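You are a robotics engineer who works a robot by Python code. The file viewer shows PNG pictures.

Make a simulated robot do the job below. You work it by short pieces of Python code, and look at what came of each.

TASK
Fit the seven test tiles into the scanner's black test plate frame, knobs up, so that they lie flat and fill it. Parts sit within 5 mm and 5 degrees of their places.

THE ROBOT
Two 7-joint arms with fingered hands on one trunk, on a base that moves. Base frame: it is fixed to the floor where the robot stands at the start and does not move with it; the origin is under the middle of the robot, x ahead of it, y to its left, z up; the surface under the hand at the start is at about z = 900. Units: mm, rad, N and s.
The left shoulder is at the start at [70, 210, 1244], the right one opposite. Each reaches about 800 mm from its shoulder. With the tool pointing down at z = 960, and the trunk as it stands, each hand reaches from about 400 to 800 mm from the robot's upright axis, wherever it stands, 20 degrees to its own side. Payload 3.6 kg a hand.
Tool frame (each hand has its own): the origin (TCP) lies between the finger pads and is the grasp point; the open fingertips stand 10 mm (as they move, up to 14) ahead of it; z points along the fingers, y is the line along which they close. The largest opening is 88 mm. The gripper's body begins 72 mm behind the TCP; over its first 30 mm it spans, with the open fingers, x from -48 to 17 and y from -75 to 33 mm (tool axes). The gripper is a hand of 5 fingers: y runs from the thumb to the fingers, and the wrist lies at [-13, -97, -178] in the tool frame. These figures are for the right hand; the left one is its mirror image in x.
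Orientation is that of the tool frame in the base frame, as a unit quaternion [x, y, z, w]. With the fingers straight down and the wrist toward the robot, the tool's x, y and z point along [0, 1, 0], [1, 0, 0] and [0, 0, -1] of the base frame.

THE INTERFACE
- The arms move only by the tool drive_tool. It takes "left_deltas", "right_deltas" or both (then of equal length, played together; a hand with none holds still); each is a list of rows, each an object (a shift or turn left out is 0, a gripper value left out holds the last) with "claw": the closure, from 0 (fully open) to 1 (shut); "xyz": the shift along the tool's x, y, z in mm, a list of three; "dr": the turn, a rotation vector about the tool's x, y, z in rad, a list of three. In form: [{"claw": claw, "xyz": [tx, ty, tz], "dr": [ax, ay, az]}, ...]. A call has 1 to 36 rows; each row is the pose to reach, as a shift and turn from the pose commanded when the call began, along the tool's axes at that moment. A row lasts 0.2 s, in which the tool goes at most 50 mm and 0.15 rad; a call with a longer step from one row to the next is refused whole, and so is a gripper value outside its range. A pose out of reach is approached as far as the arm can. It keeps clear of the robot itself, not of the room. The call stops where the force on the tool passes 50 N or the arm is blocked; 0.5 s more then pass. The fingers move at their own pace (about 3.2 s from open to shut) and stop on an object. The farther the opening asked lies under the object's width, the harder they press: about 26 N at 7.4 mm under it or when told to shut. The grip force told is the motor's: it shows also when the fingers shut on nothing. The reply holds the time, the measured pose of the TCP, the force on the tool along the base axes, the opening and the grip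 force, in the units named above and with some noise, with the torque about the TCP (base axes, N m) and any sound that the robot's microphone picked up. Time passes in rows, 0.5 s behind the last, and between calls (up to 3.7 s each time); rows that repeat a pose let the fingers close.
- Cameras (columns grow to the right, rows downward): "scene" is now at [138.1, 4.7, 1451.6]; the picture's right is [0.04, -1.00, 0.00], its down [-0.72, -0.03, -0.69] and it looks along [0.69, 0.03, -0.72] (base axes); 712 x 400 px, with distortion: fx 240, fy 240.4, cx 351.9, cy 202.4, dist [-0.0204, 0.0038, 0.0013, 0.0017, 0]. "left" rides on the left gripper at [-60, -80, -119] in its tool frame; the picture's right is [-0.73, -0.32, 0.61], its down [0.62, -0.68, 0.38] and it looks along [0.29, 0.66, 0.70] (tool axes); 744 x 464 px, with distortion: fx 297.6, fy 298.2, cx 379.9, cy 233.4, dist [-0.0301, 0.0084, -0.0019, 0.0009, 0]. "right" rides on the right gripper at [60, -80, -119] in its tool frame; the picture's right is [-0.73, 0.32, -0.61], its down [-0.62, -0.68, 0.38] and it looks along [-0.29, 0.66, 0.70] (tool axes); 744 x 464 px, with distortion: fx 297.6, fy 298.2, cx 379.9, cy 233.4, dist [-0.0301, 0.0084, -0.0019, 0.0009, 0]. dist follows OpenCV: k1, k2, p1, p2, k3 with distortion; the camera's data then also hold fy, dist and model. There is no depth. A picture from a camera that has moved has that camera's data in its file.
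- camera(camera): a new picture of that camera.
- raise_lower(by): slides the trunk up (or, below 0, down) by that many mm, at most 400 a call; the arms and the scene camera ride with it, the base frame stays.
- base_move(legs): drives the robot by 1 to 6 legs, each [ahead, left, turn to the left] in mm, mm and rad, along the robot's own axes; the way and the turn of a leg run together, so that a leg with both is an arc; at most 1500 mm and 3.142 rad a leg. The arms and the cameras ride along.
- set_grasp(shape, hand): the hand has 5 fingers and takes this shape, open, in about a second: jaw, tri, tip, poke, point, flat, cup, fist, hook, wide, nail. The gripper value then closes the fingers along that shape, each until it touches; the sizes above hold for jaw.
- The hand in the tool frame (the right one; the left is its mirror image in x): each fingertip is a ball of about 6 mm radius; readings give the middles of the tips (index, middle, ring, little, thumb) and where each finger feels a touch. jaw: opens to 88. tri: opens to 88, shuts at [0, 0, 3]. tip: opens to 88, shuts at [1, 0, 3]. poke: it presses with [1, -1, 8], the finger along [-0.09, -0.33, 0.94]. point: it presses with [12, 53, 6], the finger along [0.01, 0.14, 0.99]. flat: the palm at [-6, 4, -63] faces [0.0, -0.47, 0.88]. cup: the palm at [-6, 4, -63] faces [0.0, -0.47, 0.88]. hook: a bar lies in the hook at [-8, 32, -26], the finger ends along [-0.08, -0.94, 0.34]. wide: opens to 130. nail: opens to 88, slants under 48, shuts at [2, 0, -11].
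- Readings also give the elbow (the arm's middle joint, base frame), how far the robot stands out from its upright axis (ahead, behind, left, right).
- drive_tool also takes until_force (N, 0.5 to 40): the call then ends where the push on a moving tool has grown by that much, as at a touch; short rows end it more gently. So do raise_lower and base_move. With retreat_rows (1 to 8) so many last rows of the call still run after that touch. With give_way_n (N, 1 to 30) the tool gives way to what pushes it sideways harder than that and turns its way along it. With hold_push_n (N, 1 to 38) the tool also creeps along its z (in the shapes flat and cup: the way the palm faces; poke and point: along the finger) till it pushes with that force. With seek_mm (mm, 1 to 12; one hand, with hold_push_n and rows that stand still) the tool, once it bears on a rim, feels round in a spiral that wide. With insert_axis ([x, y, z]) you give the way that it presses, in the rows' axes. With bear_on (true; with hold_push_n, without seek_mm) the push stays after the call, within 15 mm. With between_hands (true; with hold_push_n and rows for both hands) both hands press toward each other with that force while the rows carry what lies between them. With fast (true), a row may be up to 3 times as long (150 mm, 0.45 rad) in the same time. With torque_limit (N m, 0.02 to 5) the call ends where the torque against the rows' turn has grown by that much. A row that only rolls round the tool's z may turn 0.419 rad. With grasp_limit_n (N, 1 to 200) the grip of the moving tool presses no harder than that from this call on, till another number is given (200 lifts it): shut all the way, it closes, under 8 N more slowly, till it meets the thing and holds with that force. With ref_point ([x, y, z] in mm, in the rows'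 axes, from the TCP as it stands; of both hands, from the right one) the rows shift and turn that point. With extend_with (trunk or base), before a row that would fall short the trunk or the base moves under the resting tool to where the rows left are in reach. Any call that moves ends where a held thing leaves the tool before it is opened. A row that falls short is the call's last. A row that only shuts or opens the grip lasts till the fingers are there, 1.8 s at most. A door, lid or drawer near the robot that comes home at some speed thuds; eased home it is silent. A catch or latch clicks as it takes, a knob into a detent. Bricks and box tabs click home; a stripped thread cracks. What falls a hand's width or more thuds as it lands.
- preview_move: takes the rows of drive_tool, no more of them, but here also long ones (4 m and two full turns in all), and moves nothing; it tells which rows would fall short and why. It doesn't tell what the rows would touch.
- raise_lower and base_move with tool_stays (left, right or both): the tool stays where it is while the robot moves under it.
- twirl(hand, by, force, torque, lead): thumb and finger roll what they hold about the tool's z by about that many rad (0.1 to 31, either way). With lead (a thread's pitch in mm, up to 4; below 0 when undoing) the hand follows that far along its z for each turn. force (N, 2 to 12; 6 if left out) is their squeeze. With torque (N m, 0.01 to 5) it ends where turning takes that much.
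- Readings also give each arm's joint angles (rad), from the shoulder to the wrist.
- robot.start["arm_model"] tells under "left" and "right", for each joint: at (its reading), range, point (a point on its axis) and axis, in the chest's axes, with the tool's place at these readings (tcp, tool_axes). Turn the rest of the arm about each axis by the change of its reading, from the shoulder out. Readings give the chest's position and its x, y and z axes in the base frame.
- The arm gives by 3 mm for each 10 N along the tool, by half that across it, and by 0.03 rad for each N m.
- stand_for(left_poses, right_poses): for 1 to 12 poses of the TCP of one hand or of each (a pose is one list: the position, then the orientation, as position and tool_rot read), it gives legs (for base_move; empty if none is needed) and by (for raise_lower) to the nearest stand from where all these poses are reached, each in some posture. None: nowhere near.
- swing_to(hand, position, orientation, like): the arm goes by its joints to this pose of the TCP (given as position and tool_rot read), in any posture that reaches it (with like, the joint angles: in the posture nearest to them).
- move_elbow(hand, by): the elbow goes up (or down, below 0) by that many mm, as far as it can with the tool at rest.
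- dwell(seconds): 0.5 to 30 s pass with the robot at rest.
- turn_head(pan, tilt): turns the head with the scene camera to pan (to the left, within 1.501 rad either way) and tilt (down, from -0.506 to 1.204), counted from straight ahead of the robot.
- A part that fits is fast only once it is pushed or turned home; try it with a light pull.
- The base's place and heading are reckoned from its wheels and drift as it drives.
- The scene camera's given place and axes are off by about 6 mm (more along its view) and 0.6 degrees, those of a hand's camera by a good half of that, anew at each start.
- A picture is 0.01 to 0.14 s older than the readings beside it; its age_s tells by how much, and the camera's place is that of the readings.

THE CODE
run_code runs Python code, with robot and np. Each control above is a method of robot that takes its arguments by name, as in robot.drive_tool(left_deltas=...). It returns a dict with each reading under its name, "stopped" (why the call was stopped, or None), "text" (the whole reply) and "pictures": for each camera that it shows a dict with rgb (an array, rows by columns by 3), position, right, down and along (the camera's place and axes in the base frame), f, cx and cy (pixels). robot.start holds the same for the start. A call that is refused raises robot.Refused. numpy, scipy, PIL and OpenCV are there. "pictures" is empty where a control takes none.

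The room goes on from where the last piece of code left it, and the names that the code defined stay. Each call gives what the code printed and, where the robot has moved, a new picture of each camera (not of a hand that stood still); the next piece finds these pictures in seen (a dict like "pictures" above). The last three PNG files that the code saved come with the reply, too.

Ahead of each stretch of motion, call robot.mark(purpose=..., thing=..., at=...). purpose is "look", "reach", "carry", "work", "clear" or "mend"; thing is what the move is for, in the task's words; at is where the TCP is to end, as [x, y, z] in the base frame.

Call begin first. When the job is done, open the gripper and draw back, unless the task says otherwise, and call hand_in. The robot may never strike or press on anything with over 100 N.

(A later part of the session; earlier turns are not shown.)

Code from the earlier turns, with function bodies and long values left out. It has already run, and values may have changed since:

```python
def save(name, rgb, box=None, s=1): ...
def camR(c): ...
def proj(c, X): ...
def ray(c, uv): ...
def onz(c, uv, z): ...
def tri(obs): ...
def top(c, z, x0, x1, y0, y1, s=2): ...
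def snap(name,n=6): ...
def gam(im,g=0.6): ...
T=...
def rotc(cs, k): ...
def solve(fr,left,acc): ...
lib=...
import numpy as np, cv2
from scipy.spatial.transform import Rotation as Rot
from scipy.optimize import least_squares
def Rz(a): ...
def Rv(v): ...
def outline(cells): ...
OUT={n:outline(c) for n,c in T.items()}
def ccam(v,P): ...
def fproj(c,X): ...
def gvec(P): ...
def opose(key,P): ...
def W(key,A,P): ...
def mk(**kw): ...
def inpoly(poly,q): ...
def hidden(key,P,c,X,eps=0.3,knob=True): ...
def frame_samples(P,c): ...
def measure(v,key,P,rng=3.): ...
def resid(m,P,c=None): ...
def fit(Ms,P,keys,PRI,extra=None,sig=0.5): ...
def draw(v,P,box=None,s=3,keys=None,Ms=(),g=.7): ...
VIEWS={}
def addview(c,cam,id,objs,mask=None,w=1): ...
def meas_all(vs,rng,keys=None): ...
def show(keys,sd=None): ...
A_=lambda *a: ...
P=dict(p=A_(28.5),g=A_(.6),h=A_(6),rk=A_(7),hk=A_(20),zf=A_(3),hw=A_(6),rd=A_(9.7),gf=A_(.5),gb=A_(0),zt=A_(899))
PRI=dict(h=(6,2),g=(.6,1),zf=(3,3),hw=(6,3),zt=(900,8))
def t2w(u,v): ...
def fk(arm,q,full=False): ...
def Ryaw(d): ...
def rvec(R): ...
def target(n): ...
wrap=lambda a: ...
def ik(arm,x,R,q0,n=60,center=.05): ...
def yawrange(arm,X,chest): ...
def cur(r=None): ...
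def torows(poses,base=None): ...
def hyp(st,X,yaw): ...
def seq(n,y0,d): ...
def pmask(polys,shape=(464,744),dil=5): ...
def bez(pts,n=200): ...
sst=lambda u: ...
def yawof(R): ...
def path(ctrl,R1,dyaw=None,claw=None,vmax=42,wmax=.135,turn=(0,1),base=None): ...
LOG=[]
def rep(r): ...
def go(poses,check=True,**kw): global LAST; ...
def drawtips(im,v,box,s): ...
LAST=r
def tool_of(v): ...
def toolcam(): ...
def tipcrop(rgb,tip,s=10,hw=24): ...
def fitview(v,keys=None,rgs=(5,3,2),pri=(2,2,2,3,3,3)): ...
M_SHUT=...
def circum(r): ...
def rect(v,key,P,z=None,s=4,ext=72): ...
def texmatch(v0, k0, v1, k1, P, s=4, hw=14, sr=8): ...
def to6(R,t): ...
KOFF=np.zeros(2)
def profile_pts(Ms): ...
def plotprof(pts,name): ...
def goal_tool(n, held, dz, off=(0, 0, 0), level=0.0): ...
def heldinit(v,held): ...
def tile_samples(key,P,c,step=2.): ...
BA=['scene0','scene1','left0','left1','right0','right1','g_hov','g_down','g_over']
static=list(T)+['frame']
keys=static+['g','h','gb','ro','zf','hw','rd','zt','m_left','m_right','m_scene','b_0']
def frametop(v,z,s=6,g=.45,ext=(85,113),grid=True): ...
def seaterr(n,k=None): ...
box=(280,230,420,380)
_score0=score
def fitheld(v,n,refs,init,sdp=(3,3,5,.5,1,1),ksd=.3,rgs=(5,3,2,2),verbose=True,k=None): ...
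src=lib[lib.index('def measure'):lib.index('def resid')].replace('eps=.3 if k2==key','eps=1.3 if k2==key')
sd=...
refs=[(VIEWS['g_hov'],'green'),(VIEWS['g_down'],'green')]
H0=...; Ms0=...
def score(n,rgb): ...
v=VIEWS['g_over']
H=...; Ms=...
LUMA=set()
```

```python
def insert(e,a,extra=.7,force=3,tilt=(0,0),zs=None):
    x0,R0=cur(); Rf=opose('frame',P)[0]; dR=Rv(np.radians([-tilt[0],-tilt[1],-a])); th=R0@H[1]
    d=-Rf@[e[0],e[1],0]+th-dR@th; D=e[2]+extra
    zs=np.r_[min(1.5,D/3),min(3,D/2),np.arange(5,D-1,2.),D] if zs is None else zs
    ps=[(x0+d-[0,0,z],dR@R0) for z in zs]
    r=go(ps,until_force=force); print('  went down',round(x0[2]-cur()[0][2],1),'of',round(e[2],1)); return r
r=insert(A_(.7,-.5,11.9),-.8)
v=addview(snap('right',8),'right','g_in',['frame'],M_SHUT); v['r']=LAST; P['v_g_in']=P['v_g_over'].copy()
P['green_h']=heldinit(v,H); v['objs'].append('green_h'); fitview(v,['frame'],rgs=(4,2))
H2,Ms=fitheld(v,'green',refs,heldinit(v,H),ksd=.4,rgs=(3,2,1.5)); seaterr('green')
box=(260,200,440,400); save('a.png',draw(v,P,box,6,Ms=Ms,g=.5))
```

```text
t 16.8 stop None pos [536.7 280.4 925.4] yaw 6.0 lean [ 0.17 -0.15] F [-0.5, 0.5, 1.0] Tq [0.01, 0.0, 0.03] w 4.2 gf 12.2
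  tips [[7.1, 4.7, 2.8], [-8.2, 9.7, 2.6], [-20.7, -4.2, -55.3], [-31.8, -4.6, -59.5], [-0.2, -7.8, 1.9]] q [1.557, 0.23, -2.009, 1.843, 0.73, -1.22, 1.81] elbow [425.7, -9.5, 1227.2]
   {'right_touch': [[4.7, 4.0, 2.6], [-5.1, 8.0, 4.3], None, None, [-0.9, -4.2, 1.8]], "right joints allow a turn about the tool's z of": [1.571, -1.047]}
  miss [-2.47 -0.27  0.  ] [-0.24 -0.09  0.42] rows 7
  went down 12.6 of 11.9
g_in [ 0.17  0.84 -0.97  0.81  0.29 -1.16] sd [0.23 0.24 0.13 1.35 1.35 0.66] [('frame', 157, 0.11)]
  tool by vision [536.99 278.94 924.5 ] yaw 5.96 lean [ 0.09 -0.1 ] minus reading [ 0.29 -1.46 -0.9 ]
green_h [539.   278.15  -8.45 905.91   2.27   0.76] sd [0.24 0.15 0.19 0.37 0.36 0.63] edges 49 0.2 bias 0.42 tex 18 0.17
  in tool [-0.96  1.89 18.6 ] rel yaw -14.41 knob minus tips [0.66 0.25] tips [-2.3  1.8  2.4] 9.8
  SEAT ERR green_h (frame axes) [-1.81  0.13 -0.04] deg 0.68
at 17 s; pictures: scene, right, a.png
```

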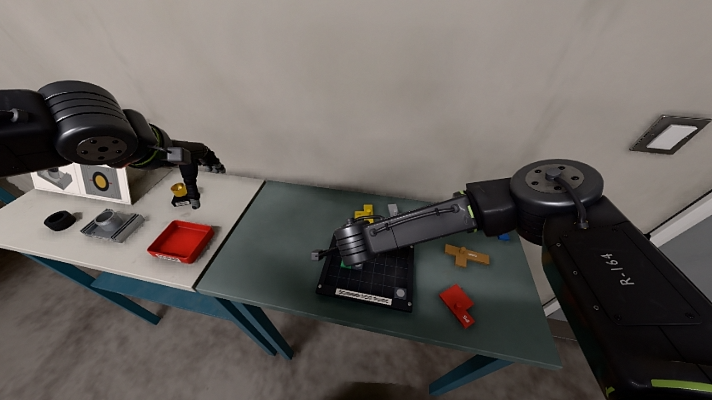

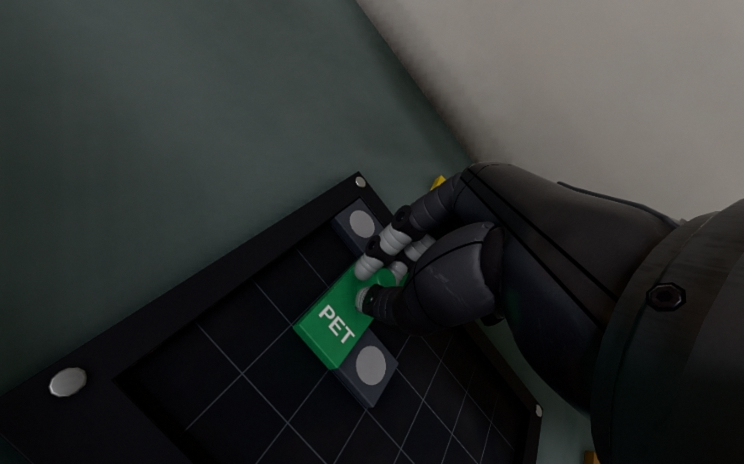

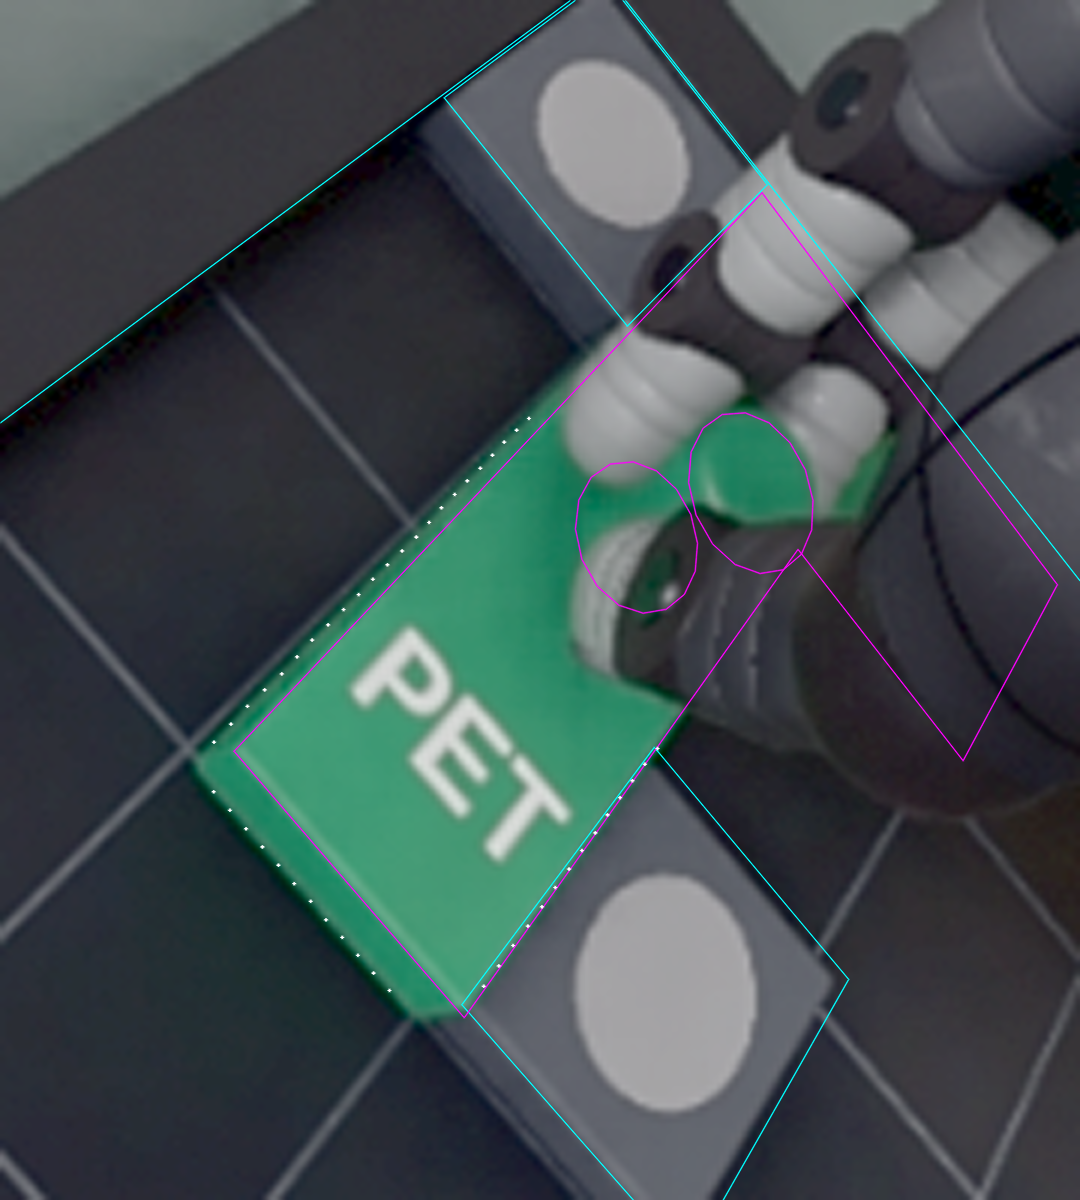

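```python
def nudge(d,a=0,force=4,n=2):
    x0,R0=cur(); Rf=opose('frame',P)[0]
    return go([(x0+Rf@np.array(d,float)*f,Rz(np.radians(a*f))@R0) for f in np.arange(1,n+1)/n],until_force=force)
PLACED=[]
NV=0
def look(n,held,refs,mask=None,box=(260,200,460,400),s=5,**kw):
    global NV,v,Ms
    NV+=1; prev=P['v_'+v['id']].copy()
    v=addview(snap('right',8),'right','w%d'%NV,['frame']+[q+'_in' for q in PLACED],M_SHUT if mask is None else mask); v['r']=LAST
    P[n+'_h']=heldinit(v,held); v['objs'].append(n+'_h'); Mf=fitview(v,['frame'],rgs=(6,3,2))
    h,Ms=fitheld(v,n,refs,heldinit(v,held),**{**dict(ksd=.4,rgs=(4,3,2,1.5)),**kw}); e,a=seaterr(n)
    save('a.png',draw(v,P,box,s,Ms=Ms+Mf,g=.5)); return h,e,a
robot.mark(purpose='work',thing='green PET test tile',at=list(cur()[0]+[2,0,0]))
r=nudge([2.0,0,-.3],-.6)
H2,e,a=look('green',H,refs)
cum=np.zeros(3)
for ps,rr in LOG:
    x,R=fk('right',rr['right_joint angles']); CA=np.array(rr['chest axes']); x=CA.T@x+rr['chest position']; R=CA.T@R; cum=cum+cur(rr)[0]-ps[-1][0]
    print(np.round(cum,2),'fk-reading',np.round(x-cur(rr)[0],2),round(yawof(R)-yawof(cur(rr)[1]),2),rr['chest position'])
```

```text
t 17.8 stop None pos [539.9 279.  925.7] yaw 5.43 lean [ 0.08 -0.08] F [-0.8, 0.1, 0.5] Tq [0.01, -0.01, 0.01] w 4.6 gf 12.6
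  tips [[7.1, 4.7, 2.8], [-8.2, 9.7, 2.6], [-20.7, -4.2, -55.3], [-31.8, -4.6, -59.5], [-0.2, -7.8, 1.9]] q [1.557, 0.23, -2.007, 1.836, 0.733, -1.222, 1.81] elbow [425.7, -9.5, 1227.2]
   {'right_touch': [[5.3, 3.7, 2.9], [-5.3, 7.8, 4.1], None, None, [-1.4, -3.9, 2.0]], "right joints allow a turn about the tool's z of": [1.571, -1.047]}
  miss [ 1.23 -1.08  0.6 ] [0.08 0.08 0.03] rows 2
w1 [ 0.24 -0.3   0.44  1.18  1.3  -1.82] sd [0.23 0.24 0.13 1.38 1.38 0.67] [('frame', 154, 0.11)]
  tool by vision [539.08 278.03 924.37] yaw 5.49 lean [ 0.06 -0.12] minus reading [-0.82 -0.97 -1.33]
green_h [541.18 277.35 -10.19 905.73   2.07   0.73] sd [0.24 0.15 0.18 0.37 0.35 0.63] edges 49 0.17 bias 0.4 tex 18 0.15
  in tool [-0.84  2.01 18.65] rel yaw -15.68 knob minus tips [0.83 0.36] tips [-2.3  1.8  2.4] 9.8
  SEAT ERR green_h (frame axes) [ 0.47 -0.33 -0.23] deg -1.06
[-2.4  -0.48 -0.2 ] fk-reading [-1.89 -1.95  3.43] -0.11 [59.1, 249.2, 1244.5]
[-2.73  0.4  -0.12] fk-reading [-1.86 -1.92  2.86] -0.08 [59.1, 249.3, 1244.9]
[-2.63  0.4  -0.12] fk-reading [-2.06 -1.92  2.87] -0.08 [59.0, 249.3, 1244.9]
[-1.04 -0.04  0.67] fk-reading [-2.65 -1.04  1.55] 0.01 [59.1, 249.7, 1243.9]
[-3.51 -0.32  0.67] fk-reading [-1.45 -0.08  2.28] -0.08 [58.9, 249.8, 1243.9]
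[-2.28 -1.4   1.27] fk-reading [-2.2   0.51  2.54] -0.02 [58.8, 249.8, 1243.9]
at 18 s; pictures: scene, a.png
```

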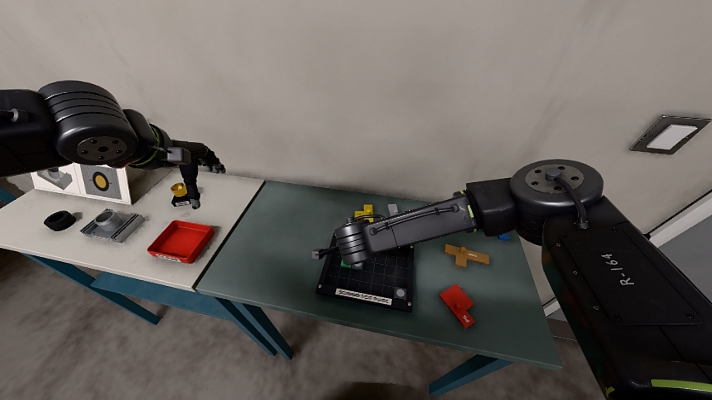

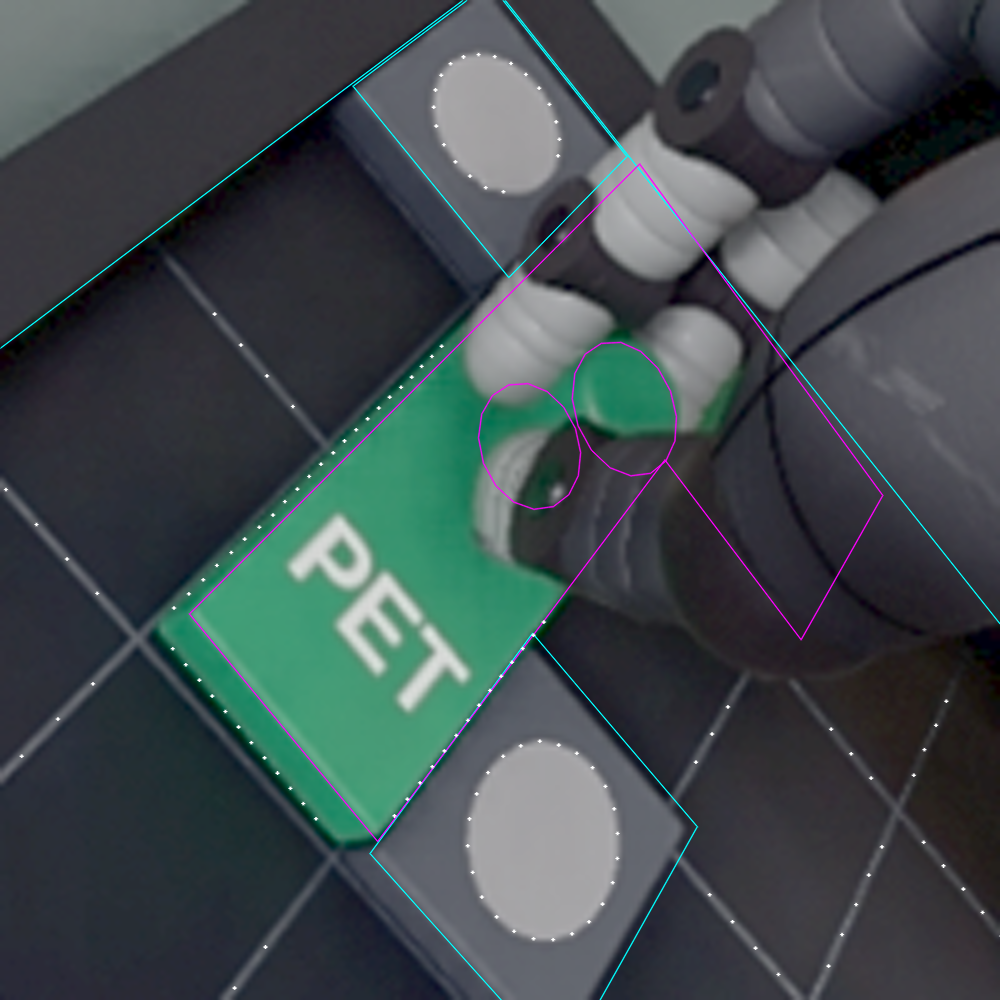

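```python
def leave_to(prev,n,yaw,dyaw=None,zh=950,lift=70):
    x0,R0=cur()
    robot.mark(purpose='clear',thing=NAME[prev],at=list(x0+[0,0,25]))
    X=A_(*P[n][:2],zh)
    go([(x0,R0,.72)],check=False)
    PLACED.append(prev); P[prev+'_in']=P[prev+'_h'][:3].copy()
    robot.mark(purpose='reach',thing=NAME[n],at=list(X))
    x0,R0=cur(); up=[(x0+[0,0,6],R0,.72),(x0+[0,0,20],R0,.72)]
    ps=path([x0+[0,0,lift],X+[0,0,lift-30],X],Ryaw(yaw),dyaw=dyaw,claw=.72,base=up[-1][:2],vmax=36)
    return go(up+ps[1:] if np.linalg.norm(rvec(ps[1][1].T@R0))<.145 and np.linalg.norm(ps[1][0]-up[-1][0])<48 else up+ps)
NAME=dict(green='green PET test tile',alu='grey ALU test tile',yellow='yellow PP test tile',white='white HDPE test tile',blue='blue PVC test tile',brown='brown CARD test tile',red='red PS test tile')
M_72=VIEWS['g_down']['mask']
def hover(n,box=(230,200,470,420),s=5):
    global v,Ms
    v=addview(snap('right',8),'right',n+'_hov',[q for q in T if q not in PLACED]+['frame']+[q+'_in' for q in PLACED],M_72); v['r']=LAST
    Ms=fitview(v,[q for q in T if q not in PLACED]+['frame'],rgs=(6,3,2,1.5))
    old=P[n].copy(); fit([m for m in Ms if m['key']==n],P,[n],{n:(old,A_(1,1,.5))},sig=.3); print(n,np.round(P[n],2),'change',np.round(P[n]-old,2))
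    save('a.png',draw(v,P,box,s,Ms=Ms))
r=leave_to('green','alu',10)
hover('alu')
```

```text
t 19.6 stop None pos [539.8 279.2 925.7] yaw 5.43 lean [ 0.08 -0.08] F [0.7, 0.1, -0.2] Tq [0.03, 0.01, -0.03] w 24.4 gf 0.1
  tips [[8.2, 18.6, 2.6], [-8.0, 18.0, 3.4], [-21.4, -6.1, -47.0], [-30.8, -6.8, -53.0], [-0.1, -18.5, 2.7]] q [1.557, 0.23, -2.007, 1.838, 0.735, -1.223, 1.81] elbow [425.7, -9.5, 1227.2]
   {'left_mean force': [0.02, -0.1, -0.03], 'right_mean force': [-0.13, 0.01, -0.1], "right joints allow a turn about the tool's z of": [1.571, -1.047]}
  miss [-0.1  0.2  0. ] [0. 0. 0.] rows 1
t 22.2 stop None pos [684.4 144.6 950.4] yaw 9.82 lean [-0.13 -0.34] F [-0.6, -0.2, -0.6] Tq [0.03, -0.02, 0.04] w 24.4 gf 0.1
  tips [[8.2, 18.6, 2.6], [-8.0, 18.0, 3.4], [-21.4, -6.1, -47.0], [-31.2, -6.5, -51.9], [-0.1, -18.5, 2.7]] q [1.627, 0.483, -2.025, 1.464, 1.023, -0.77, 1.161] elbow [408.6, -84.3, 1248.4]
   {"right joints allow a turn about the tool's z of": [1.571, -0.349]}
  miss [-1.06 -0.73  0.4 ] [-0.34  0.13 -0.18] rows 10
alu_hov [ 1.92  0.15  0.48  0.09 -4.73  0.46] sd [0.26 0.26 0.11 1.34 1.4  0.52] [('yellow', 123, 0.57), ('alu', 98, 0.24), ('white', 75, 0.2)]
  tool by vision [684.37 142.55 948.13] yaw 9.77 lean [-0.46 -0.06] minus reading [-0.03 -2.05 -2.27]
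alu [685.3  145.39   8.36] change [-0.15  0.06 -0.01]
at 22 s; pictures: scene, right, a.png
```

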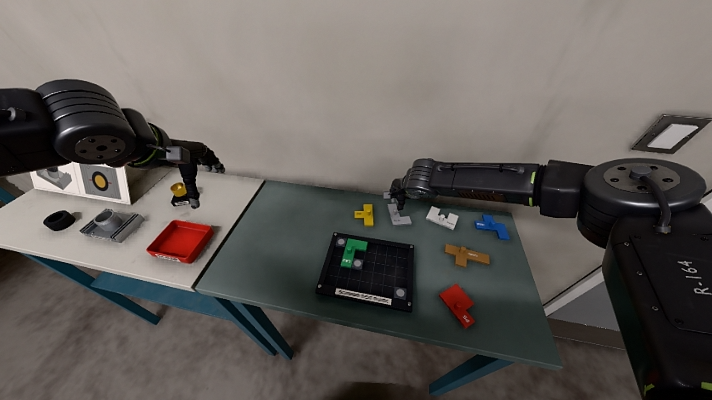

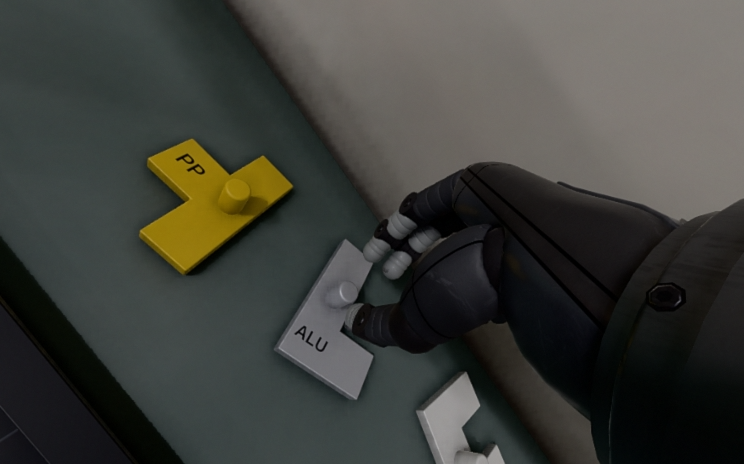

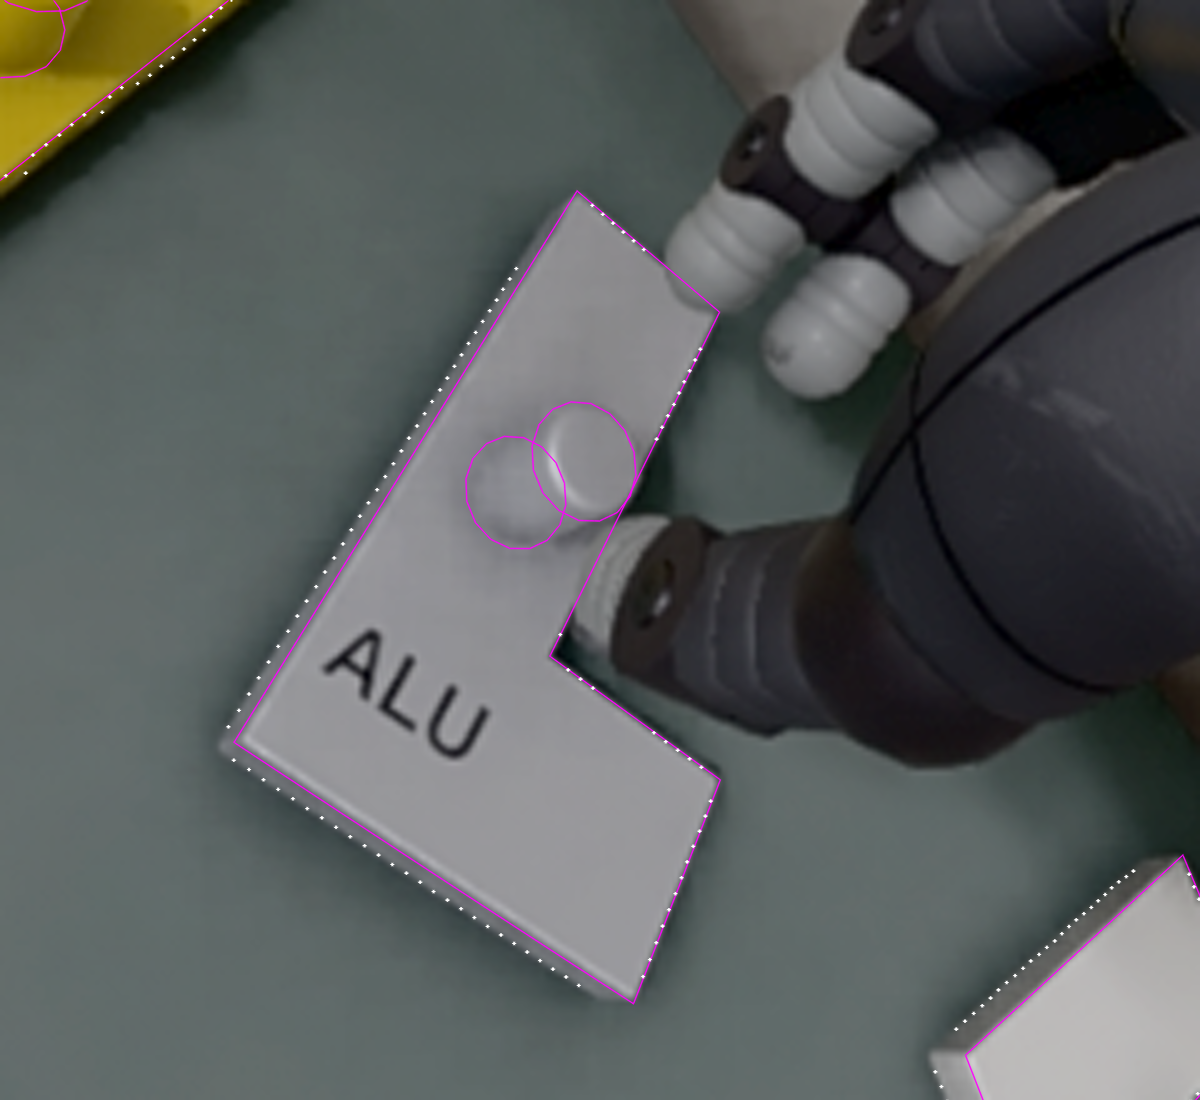

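```python
def chain():
    xc,Rc=A_(562.7,143.0,1184.6),Rot.from_quat([0.71,0.704,-0.001,0.001]).as_matrix(); xm,Rm=xc.copy(),Rc.copy()
    for ps,rr in LOG:
        xc=xc+Rc@Rm.T@(ps[-1][0]-xm); Rc=Rc@Rm.T@ps[-1][1]; xm,Rm=cur(rr)
        for w in VIEWS.values():
            if 'r' in w and w['r']['time']==rr['time']:
                x,R=tool_of(w); print(w['id'],'vision-cmd',np.round(x-xc,2),np.round(np.degrees(rvec(R@Rc.T)),2),'read-cmd',np.round(xm-xc,2),np.round(np.degrees(rvec(Rm@Rc.T)),2),rr['stopped'])
def grasp(n,ko=(-.7,1.2,19.)):
    global v,Ms,H0,refs
    hv=v; xv,Rv_=tool_of(v); x0,R0=cur(); R1=Ryaw(yawof(Rv_)); dR=R1@Rv_.T
    X=x0+opose(n,P)[1]-R1@ko-xv
    robot.mark(purpose='reach',thing=NAME[n],at=list(X))
    D=x0[2]-X[2]
    r=go([(X+[0,0,z],dR@R0) for z in [D-4,D-11,D-18,5,1.5,0]],until_force=5)
    if r['stopped']: return
    v=addview(snap('right',8),'right',n+'_down',hv['objs'],M_72); v['r']=LAST; dn=v
    ks=[q for q in T if q not in PLACED]+['frame']
    Ms=fitview(v,ks,rgs=(6,3,2,1.5)); x,R=tool_of(v); k=R.T@(opose(n,P)[1]-x); print('knob base in tool',np.round(k,2))
    if np.hypot(*(k-ko)[:2])>2.5 or abs(k[2]-19)>1.6:
        save('a.png',draw(v,P,(230,200,470,420),5,Ms=Ms)); return
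    go([(*cur(),1.0)],check=False)
    v=addview(snap('right',8),'right',n+'_grip',hv['objs'],M_SHUT); v['r']=LAST
    v['position']=dn['position']; v['R0']=dn['R0']; P['v_'+v['id']]=P['v_'+dn['id']].copy()
    refs=[(hv,n),(dn,n)]; i6=to6(*opose(n,P)); i6[:2]=(x+R@[*circum(LAST)[0][:2],19])[:2]
    H0,Ms=fitheld(v,n,refs,i6,ksd=.6,rgs=(5,3,2,1.5),k=n+'_g')
    save('a.png',draw(v,P,(230,200,470,420),5,Ms=Ms))
grasp('alu'); chain()
```

```text
t 24.1 stop None pos [684.9 148.2 919.9] yaw 9.66 lean [0.47 0.2 ] F [0.5, 0.1, 0.4] Tq [0.0, -0.03, 0.02] w 24.4 gf 0.0
  tips [[8.2, 18.6, 2.6], [-8.0, 18.0, 3.4], [-21.4, -6.1, -47.0], [-31.2, -6.5, -51.9], [-0.1, -18.5, 2.7]] q [1.555, 0.459, -2.021, 1.421, 0.944, -0.737, 1.206] elbow [410.6, -77.4, 1224.0]
   {"right joints allow a turn about the tool's z of": [1.571, -0.349]}
  miss [ 0.87  0.27 -0.79] [ 0.48 -0.14 -0.16] rows 6
alu_down [ 0.79  0.28  0.02 -0.98 -3.58 -2.38] sd [0.19 0.2  0.07 1.2  1.18 0.45] [('yellow', 106, 0.56), ('alu', 74, 0.15), ('white', 65, 0.17)]
  tool by vision [684.83 147.39 918.86] yaw 9.7 lean [0.16 0.32] minus reading [-0.07 -0.81 -1.04]
knob base in tool [-2.15  0.06 19.42]
t 26.0 stop None pos [684.9 148.2 919.5] yaw 9.66 lean [0.47 0.2 ] F [-0.2, -0.5, 1.1] Tq [0.0, -0.02, 0.03] w 5.3 gf 8.8
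  tips [[6.8, 4.0, 2.6], [-7.0, 10.1, 3.6], [-21.4, -6.9, -51.1], [-30.1, -7.1, -57.0], [1.1, -8.7, 1.9]] q [1.555, 0.459, -2.021, 1.421, 0.942, -0.737, 1.208] elbow [410.6, -77.4, 1224.0]
   {'left_mean force': [-0.11, -0.03, -0.1], 'right_mean force': [0.1, 0.01, -0.04], 'right_touch': [[3.1, 3.0, 4.0], [-6.0, 6.9, 2.7], None, None, [-0.1, -5.2, 1.7]], "right joints allow a turn about the tool's z of": [1.571, -0.349]}
  miss [ 0.   0.  -0.4] [0. 0. 0.] rows 1
alu_g [685.51 145.04   2.74 899.45  -0.15   0.51] sd [0.17 0.17 0.1  0.41 0.22 0.33] edges 76 0.07 bias 0.21 tex 6 0.08
  in tool [-2.53  0.21 19.4 ] rel yaw -6.96 knob minus tips [ 0.47 -0.3 ] tips [-2.9  0.7  2.7] 10.2
g_hov vision-cmd [-1.58 -2.17 -0.83] [0.12 0.27 0.1 ] read-cmd [-2.4  -0.48 -0.2 ] [0.08 0.08 0.16] None
g_down vision-cmd [-2.03 -1.45 -0.69] [0.09 0.31 0.16] read-cmd [-2.79  0.47 -0.13] [0.16 0.16 0.32] None
g_grip vision-cmd [-2.03 -1.46 -0.72] [0.08 0.26 0.17] read-cmd [-2.69  0.47 -0.13] [0.16 0.16 0.32] None
g_over vision-cmd [-0.95 -2.37 -0.89] [ 0.18  0.06 -0.09] read-cmd [-0.27 -0.47  0.5 ] [ 0.25  0.08 -0.17] None
g_in vision-cmd [-2.47 -2.15 -0.39] [0.06 0.07 0.21] read-cmd [-2.76 -0.69  0.5 ] [ 0.01 -0.01  0.25] None
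w1 vision-cmd [-2.36 -2.73 -0.22] [0.04 0.1  0.34] read-cmd [-1.53 -1.76  1.1 ] [0.09 0.07 0.28] None
alu_hov vision-cmd [-2.03 -3.67 -1.15] [0.02 0.54 0.05] read-cmd [-2.   -1.61  1.11] [-0.25  0.21  0.1 ] None
alu_down vision-cmd [-1.32 -2.29 -0.74] [ 0.35  0.38 -0.02] read-cmd [-1.25 -1.47  0.31] [ 0.23  0.07 -0.06] None
alu_grip vision-cmd [-1.32 -2.29 -0.74] [ 0.35  0.38 -0.02] read-cmd [-1.25 -1.47 -0.09] [ 0.23  0.07 -0.06] None
at 26 s; pictures: scene, right, a.png
```

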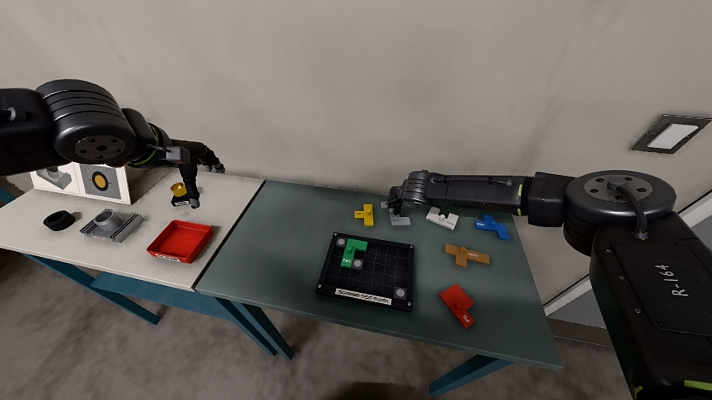

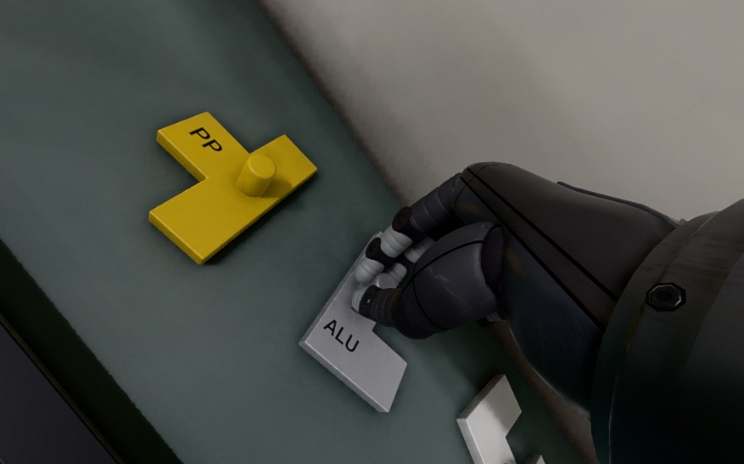

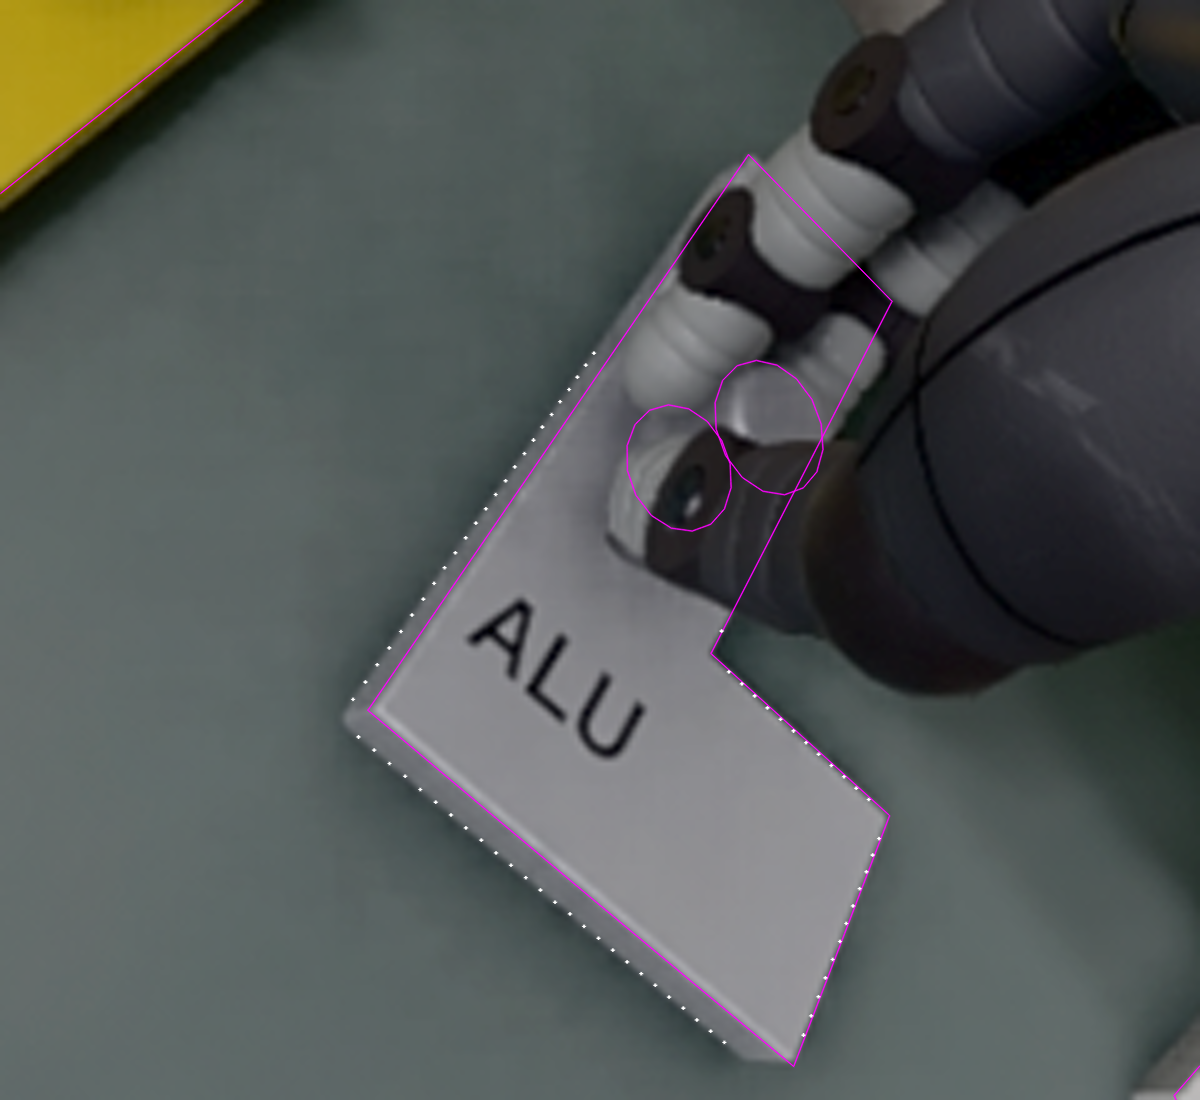

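```python
reading=cur if 'reading' not in globals() else reading
# running estimate of the commanded pose, expressed in the frame of the vision fit
xv,Rvv=tool_of(v); EST=[xv-A_(-1.32,-2.29,-.74)+A_(-1.85,-2.4,-.65), Rv(np.radians(A_(.11,.2,.12)-A_(.35,.38,-.02)))@Rvv]
def cur(r=None):
    return reading(r) if r is not None else (EST[0].copy(),EST[1].copy())
def go(poses,check=True,**kw):
    global LAST
    rows=torows(poses)
    if check:
        t=robot.preview_move(right_deltas=rows)['text']
        if 'every row is in reach' not in t: raise Exception(t)
    x0=reading(LAST)[0]; e0=EST[0].copy()
    r=robot.drive_tool(right_deltas=rows,**kw); LAST=r; LOG.append((poses,{k:v for k,v in r.items() if k!='pictures'})); rep(r)
    EST[:]=[np.array(poses[-1][0],float),poses[-1][1].copy()]
    if r['stopped']: EST[0][2]=e0[2]+reading(r)[0][2]-x0[2]
    r['est']=cur(); print('  aim',np.round(EST[0],2),round(yawof(EST[1]),2),'rows',len(rows))
    return r
def tilepts(n,step=3):
    V,O=OUT[n]; q=V*28+O*.4
    return np.concatenate([np.linspace(q[i-1],q[i],int(np.linalg.norm(q[i]-q[i-1])/step)+1) for i in range(len(q))])
def clearance(n,held,ps):
    # least distance between the carried tile and the other tiles' knobs, and the wall
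    L=tilepts(n); V,O=OUT[n]; best=(1e9,None); wall=1e9; allp=[cur()]+[p[:2] for p in ps]
    for (xa,Ra),(xb,Rb) in zip(allp[:-1],allp[1:]):
        for f in(.25,.5,.75,1):
            x=xa+(xb-xa)*f; R=Ra@Rv(rvec(Ra.T@Rb)*f); Rt=R@held[0]; t=x+R@held[1]; X=np.c_[L,0*L[:,0]]@Rt.T+t
            wall=min(wall,((A_(789,323)-X[:,:2])@[.9875,-.158]).min())
            for q in T:
                if q==n: continue
                k=opose(q+'_in' if q in PLACED else q,P)[1]
                dh=0 if inpoly(V*28,(Rt.T@(k-t))[None])[0] else max(0,np.linalg.norm(X[:,:2]-k[:2],axis=1).min()-7)
                d=np.hypot(dh,max(0,t[2]-k[2]-24))
                if d<best[0]: best=(round(d,1),q)
    return best,round(wall,1)
def carry(n,dyaw=None,dz=12,off=(0,0,0),turn=(0.03,.97),top=60):
    X,R=goal_tool(n,H0,dz,off); x0,R0=cur()
    up=[(x0+[0,0,4],R0),(x0+[0,0,14],R0),(x0+[0,0,28],R0)]
    mid=path([x0+[0,0,top+10],X+[0,0,top-8],X+[0,0,18]],R,dyaw=None if dyaw is None else dyaw+wrap(yawof(R)-yawof(R0)-dyaw),vmax=32,turn=turn,base=up[-1])
    ps=up+[p[:2] for p in mid]+[(X+[0,0,9],R),(X+[0,0,3],R),(X,R)]
    cl=clearance(n,H0,ps); print('goal',np.round(X,1),round(yawof(R),1),'clearance',cl,'rows',len(ps))
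    assert cl[0][0]>5 and cl[1]>10
    robot.mark(purpose='carry',thing=NAME[n],at=list(X-[0,0,dz]))
    return go(ps)
def dev():
    x,R=tool_of(v); d=x-EST[0]; w=np.degrees(rvec(R@EST[1].T)); print('  vision minus aim',np.round(d,2),np.round(w,2)); return d,w
r=carry('alu',off=(-.5,0,0))
H,e,a=look('alu',H0,refs,box=(230,200,470,430)); dev()
```

```text
goal [517.  312.4 937.3] -2.2 clearance ((np.float64(7.7), 'green'), np.float64(31.0)) rows 16
t 29.7 stop None pos [517.  313.  938.2] yaw -2.11 lean [ 0.16 -0.  ] F [-0.3, 0.7, -0.4] Tq [0.01, 0.0, -0.02] w 4.6 gf 12.4
  tips [[6.8, 4.0, 2.6], [-8.0, 10.2, 3.8], [-21.1, -3.8, -54.2], [-30.8, -4.1, -60.1], [0.2, -8.0, 2.0]] q [1.665, 0.044, -2.072, 1.812, 0.881, -1.293, 2.046] elbow [431.9, 46.7, 1257.8]
   {'right_touch': [[2.6, 3.6, 2.8], [-6.1, 7.2, 2.9], None, None, [-0.7, -5.5, 2.1]], "right joints allow a turn about the tool's z of": [1.047, -1.396]}
  aim [516.95 312.45 937.35] -2.17 rows 16
w2 [ 1.11  0.02 -1.13  1.28  0.92 -0.83] sd [0.3  0.34 0.36 1.63 1.49 1.18] [('frame', 146, 0.1)]
  tool by vision [517.16 312.11 936.35] yaw -2.17 lean [ 0.12 -0.02] minus reading [ 0.16 -0.89 -1.85]
alu_h [517.48 309.49  -8.33 916.83   1.25   2.13] sd [0.13 0.19 0.1  0.38 0.19 0.32] edges 76 0.07 bias 0.32 tex 6 0.08
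  in tool [-2.6   0.39 19.52] rel yaw -6.15 knob minus tips [-0.02 -0.48] tips [-2.9  1.5  2.8] 10.0
  SEAT ERR alu_h (frame axes) [-0.02 -0.35 10.88] deg 0.8
  vision minus aim [ 0.2  -0.33 -0.99] [-0.02 -0.12  0.  ]
at 30 s; pictures: scene, right, a.png
```

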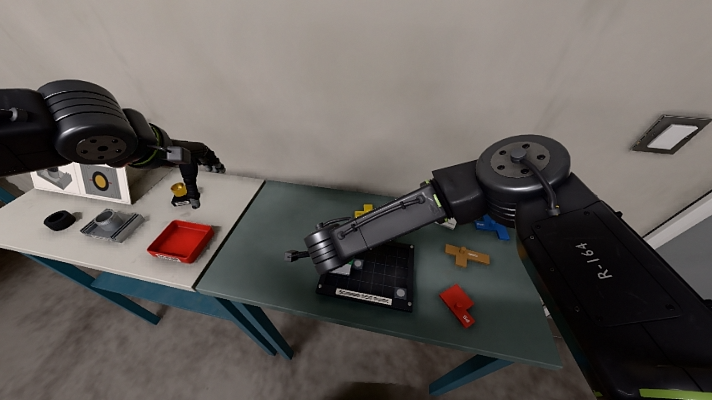

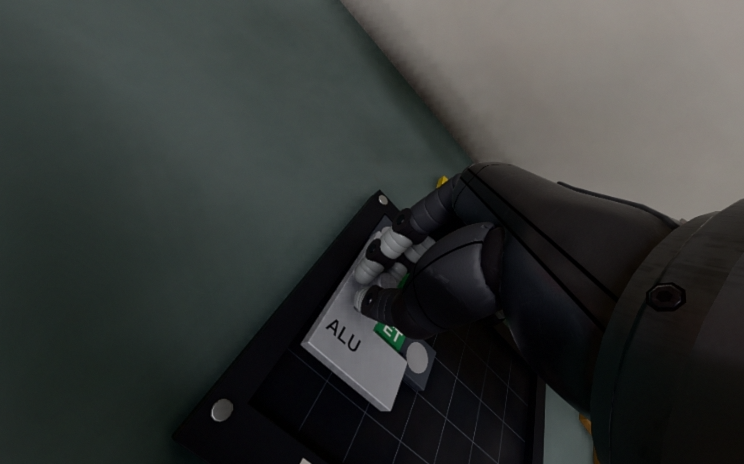

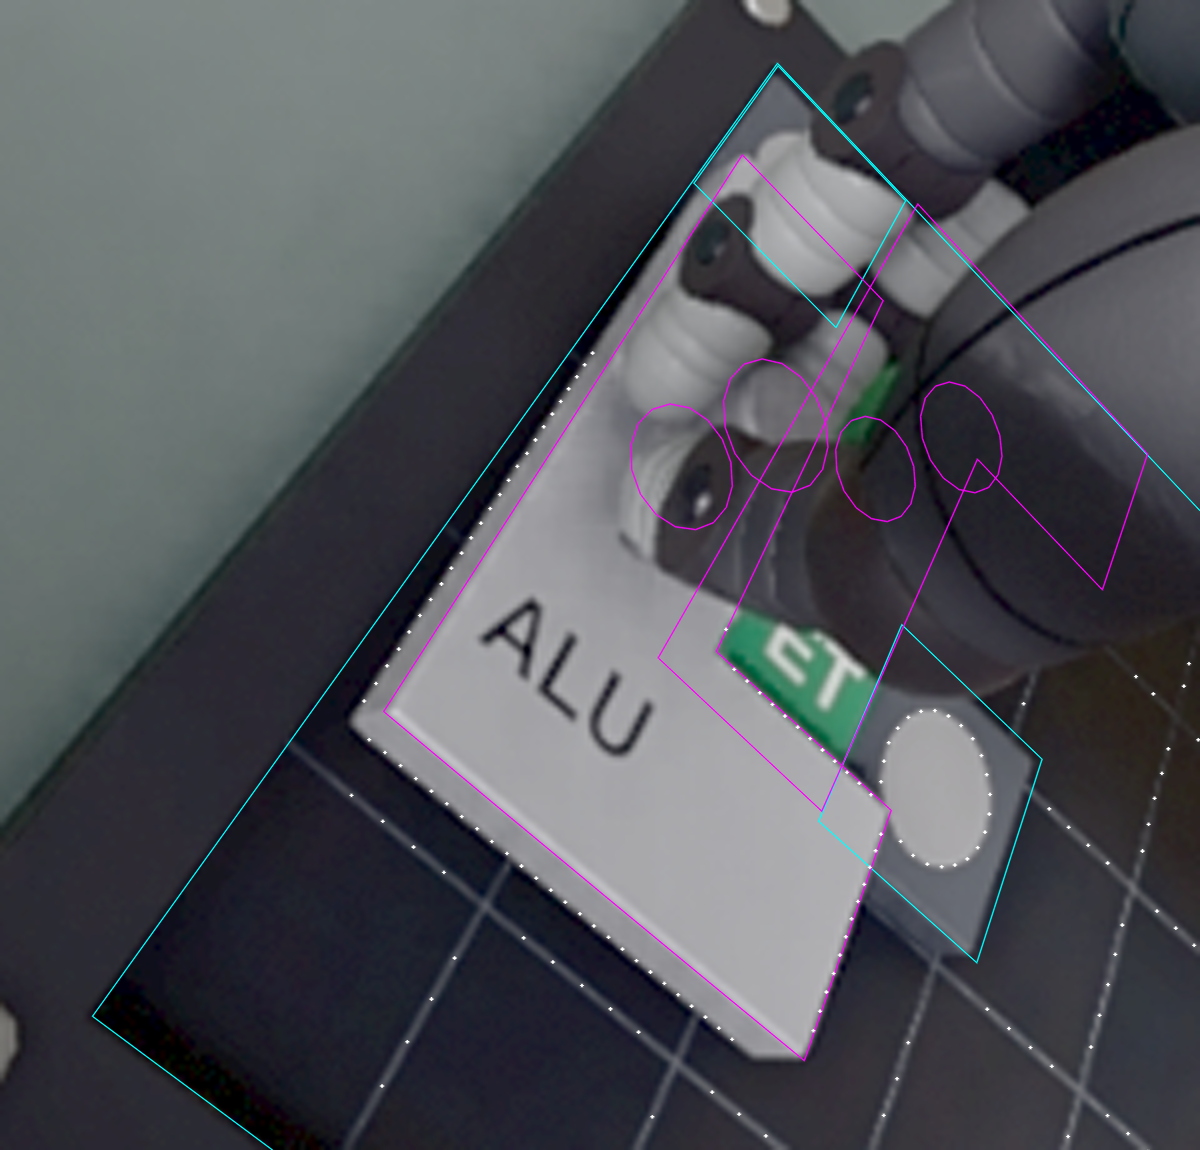

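```python
def insert(e,a,tilt=(0,0),pre=(0,0),post=(0,0),extra=.8,force=3.5):
    x0,R0=cur(); Rf=opose('frame',P)[0]; dR=Rv(np.radians([-tilt[0],-tilt[1],-a])); th=R0@H[1]
    d=-Rf@[e[0],e[1],0]+th-dR@th; z0=reading(LAST)[0][2]; ps=[]
    for z in [e[2]-1,8.5,7,5.5,3.5,1.5,0,-extra]:
        f=np.clip((3.5-z)/3.5,0,1); o=np.array(pre)*(1-f)+np.array(post)*f
        ps.append((x0+d+Rf@[o[0],o[1],z-e[2]],dR@R0))
    r=go(ps,until_force=force); print('  went down',round(z0-reading(r)[0][2],1),'of',round(e[2],1)); return r
r=insert(A_(-.1,-.25,11.1),.8,tilt=(1.0,1.9),pre=(-.5,0),post=(.5,0))
H2,e,a=look('alu',H,refs,box=(230,200,470,430)); dev()
```

```text
t 31.6 stop stopped in row 7 (right hand): the force on the tool changed by as much as was asked; the commanded pose now lies on the row's line, as far along as the tool got pos [516.9 315.  933.7] yaw -2.75 lean [ 2.09 -0.86] F [-0.3, 0.1, 1.9] Tq [0.01, -0.02, 0.03] w 5.1 gf 11.9
  tips [[6.7, 3.8, 1.6], [-10.8, 9.4, 3.8], [-21.1, -3.8, -54.2], [-30.8, -4.1, -60.1], [-0.7, -8.1, 2.1]] q [1.649, 0.017, -2.086, 1.806, 0.848, -1.33, 2.077] elbow [427.9, 54.8, 1253.9]
   {'right_touch': [[1.7, 2.7, 2.2], [-7.9, 7.0, 3.2], None, None, [-2.3, -4.0, 2.4]], "right joints allow a turn about the tool's z of": [0.873, -1.396], 'stopped in row 7 (right hand)': "the force on the tool changed by as much as was asked; the commanded pose now lies on the row's line, as far along as the tool got"}
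  aim [516.98 312.95 932.85] -2.97 rows 8
  went down 4.5 of 11.1
w3 [ 0.76  0.31 -0.15  1.23  1.45 -2.16] sd [0.28 0.34 0.41 1.68 1.5  1.19] [('frame', 136, 0.11)]
  tool by vision [516.46 313.58 930.96] yaw -2.68 lean [ 2.07 -1.  ] minus reading [-0.44 -1.42 -2.74]
alu_h [517.71 309.34 -14.72 911.81  -0.94   0.66] sd [0.14 0.19 0.12 0.38 0.2  0.36] edges 74 0.11 bias 0.3 tex 6 0.11
  in tool [-3.87  0.73 19.26] rel yaw -12.04 knob minus tips [-0.3  -0.39] tips [-3.5  1.9  2.5] 10.4
  SEAT ERR alu_h (frame axes) [ 0.22 -0.46  5.85] deg -5.59
  vision minus aim [-0.51  0.63 -1.89] [ 0.01 -0.17  0.3 ]
at 32 s; pictures: scene, right, a.png
```

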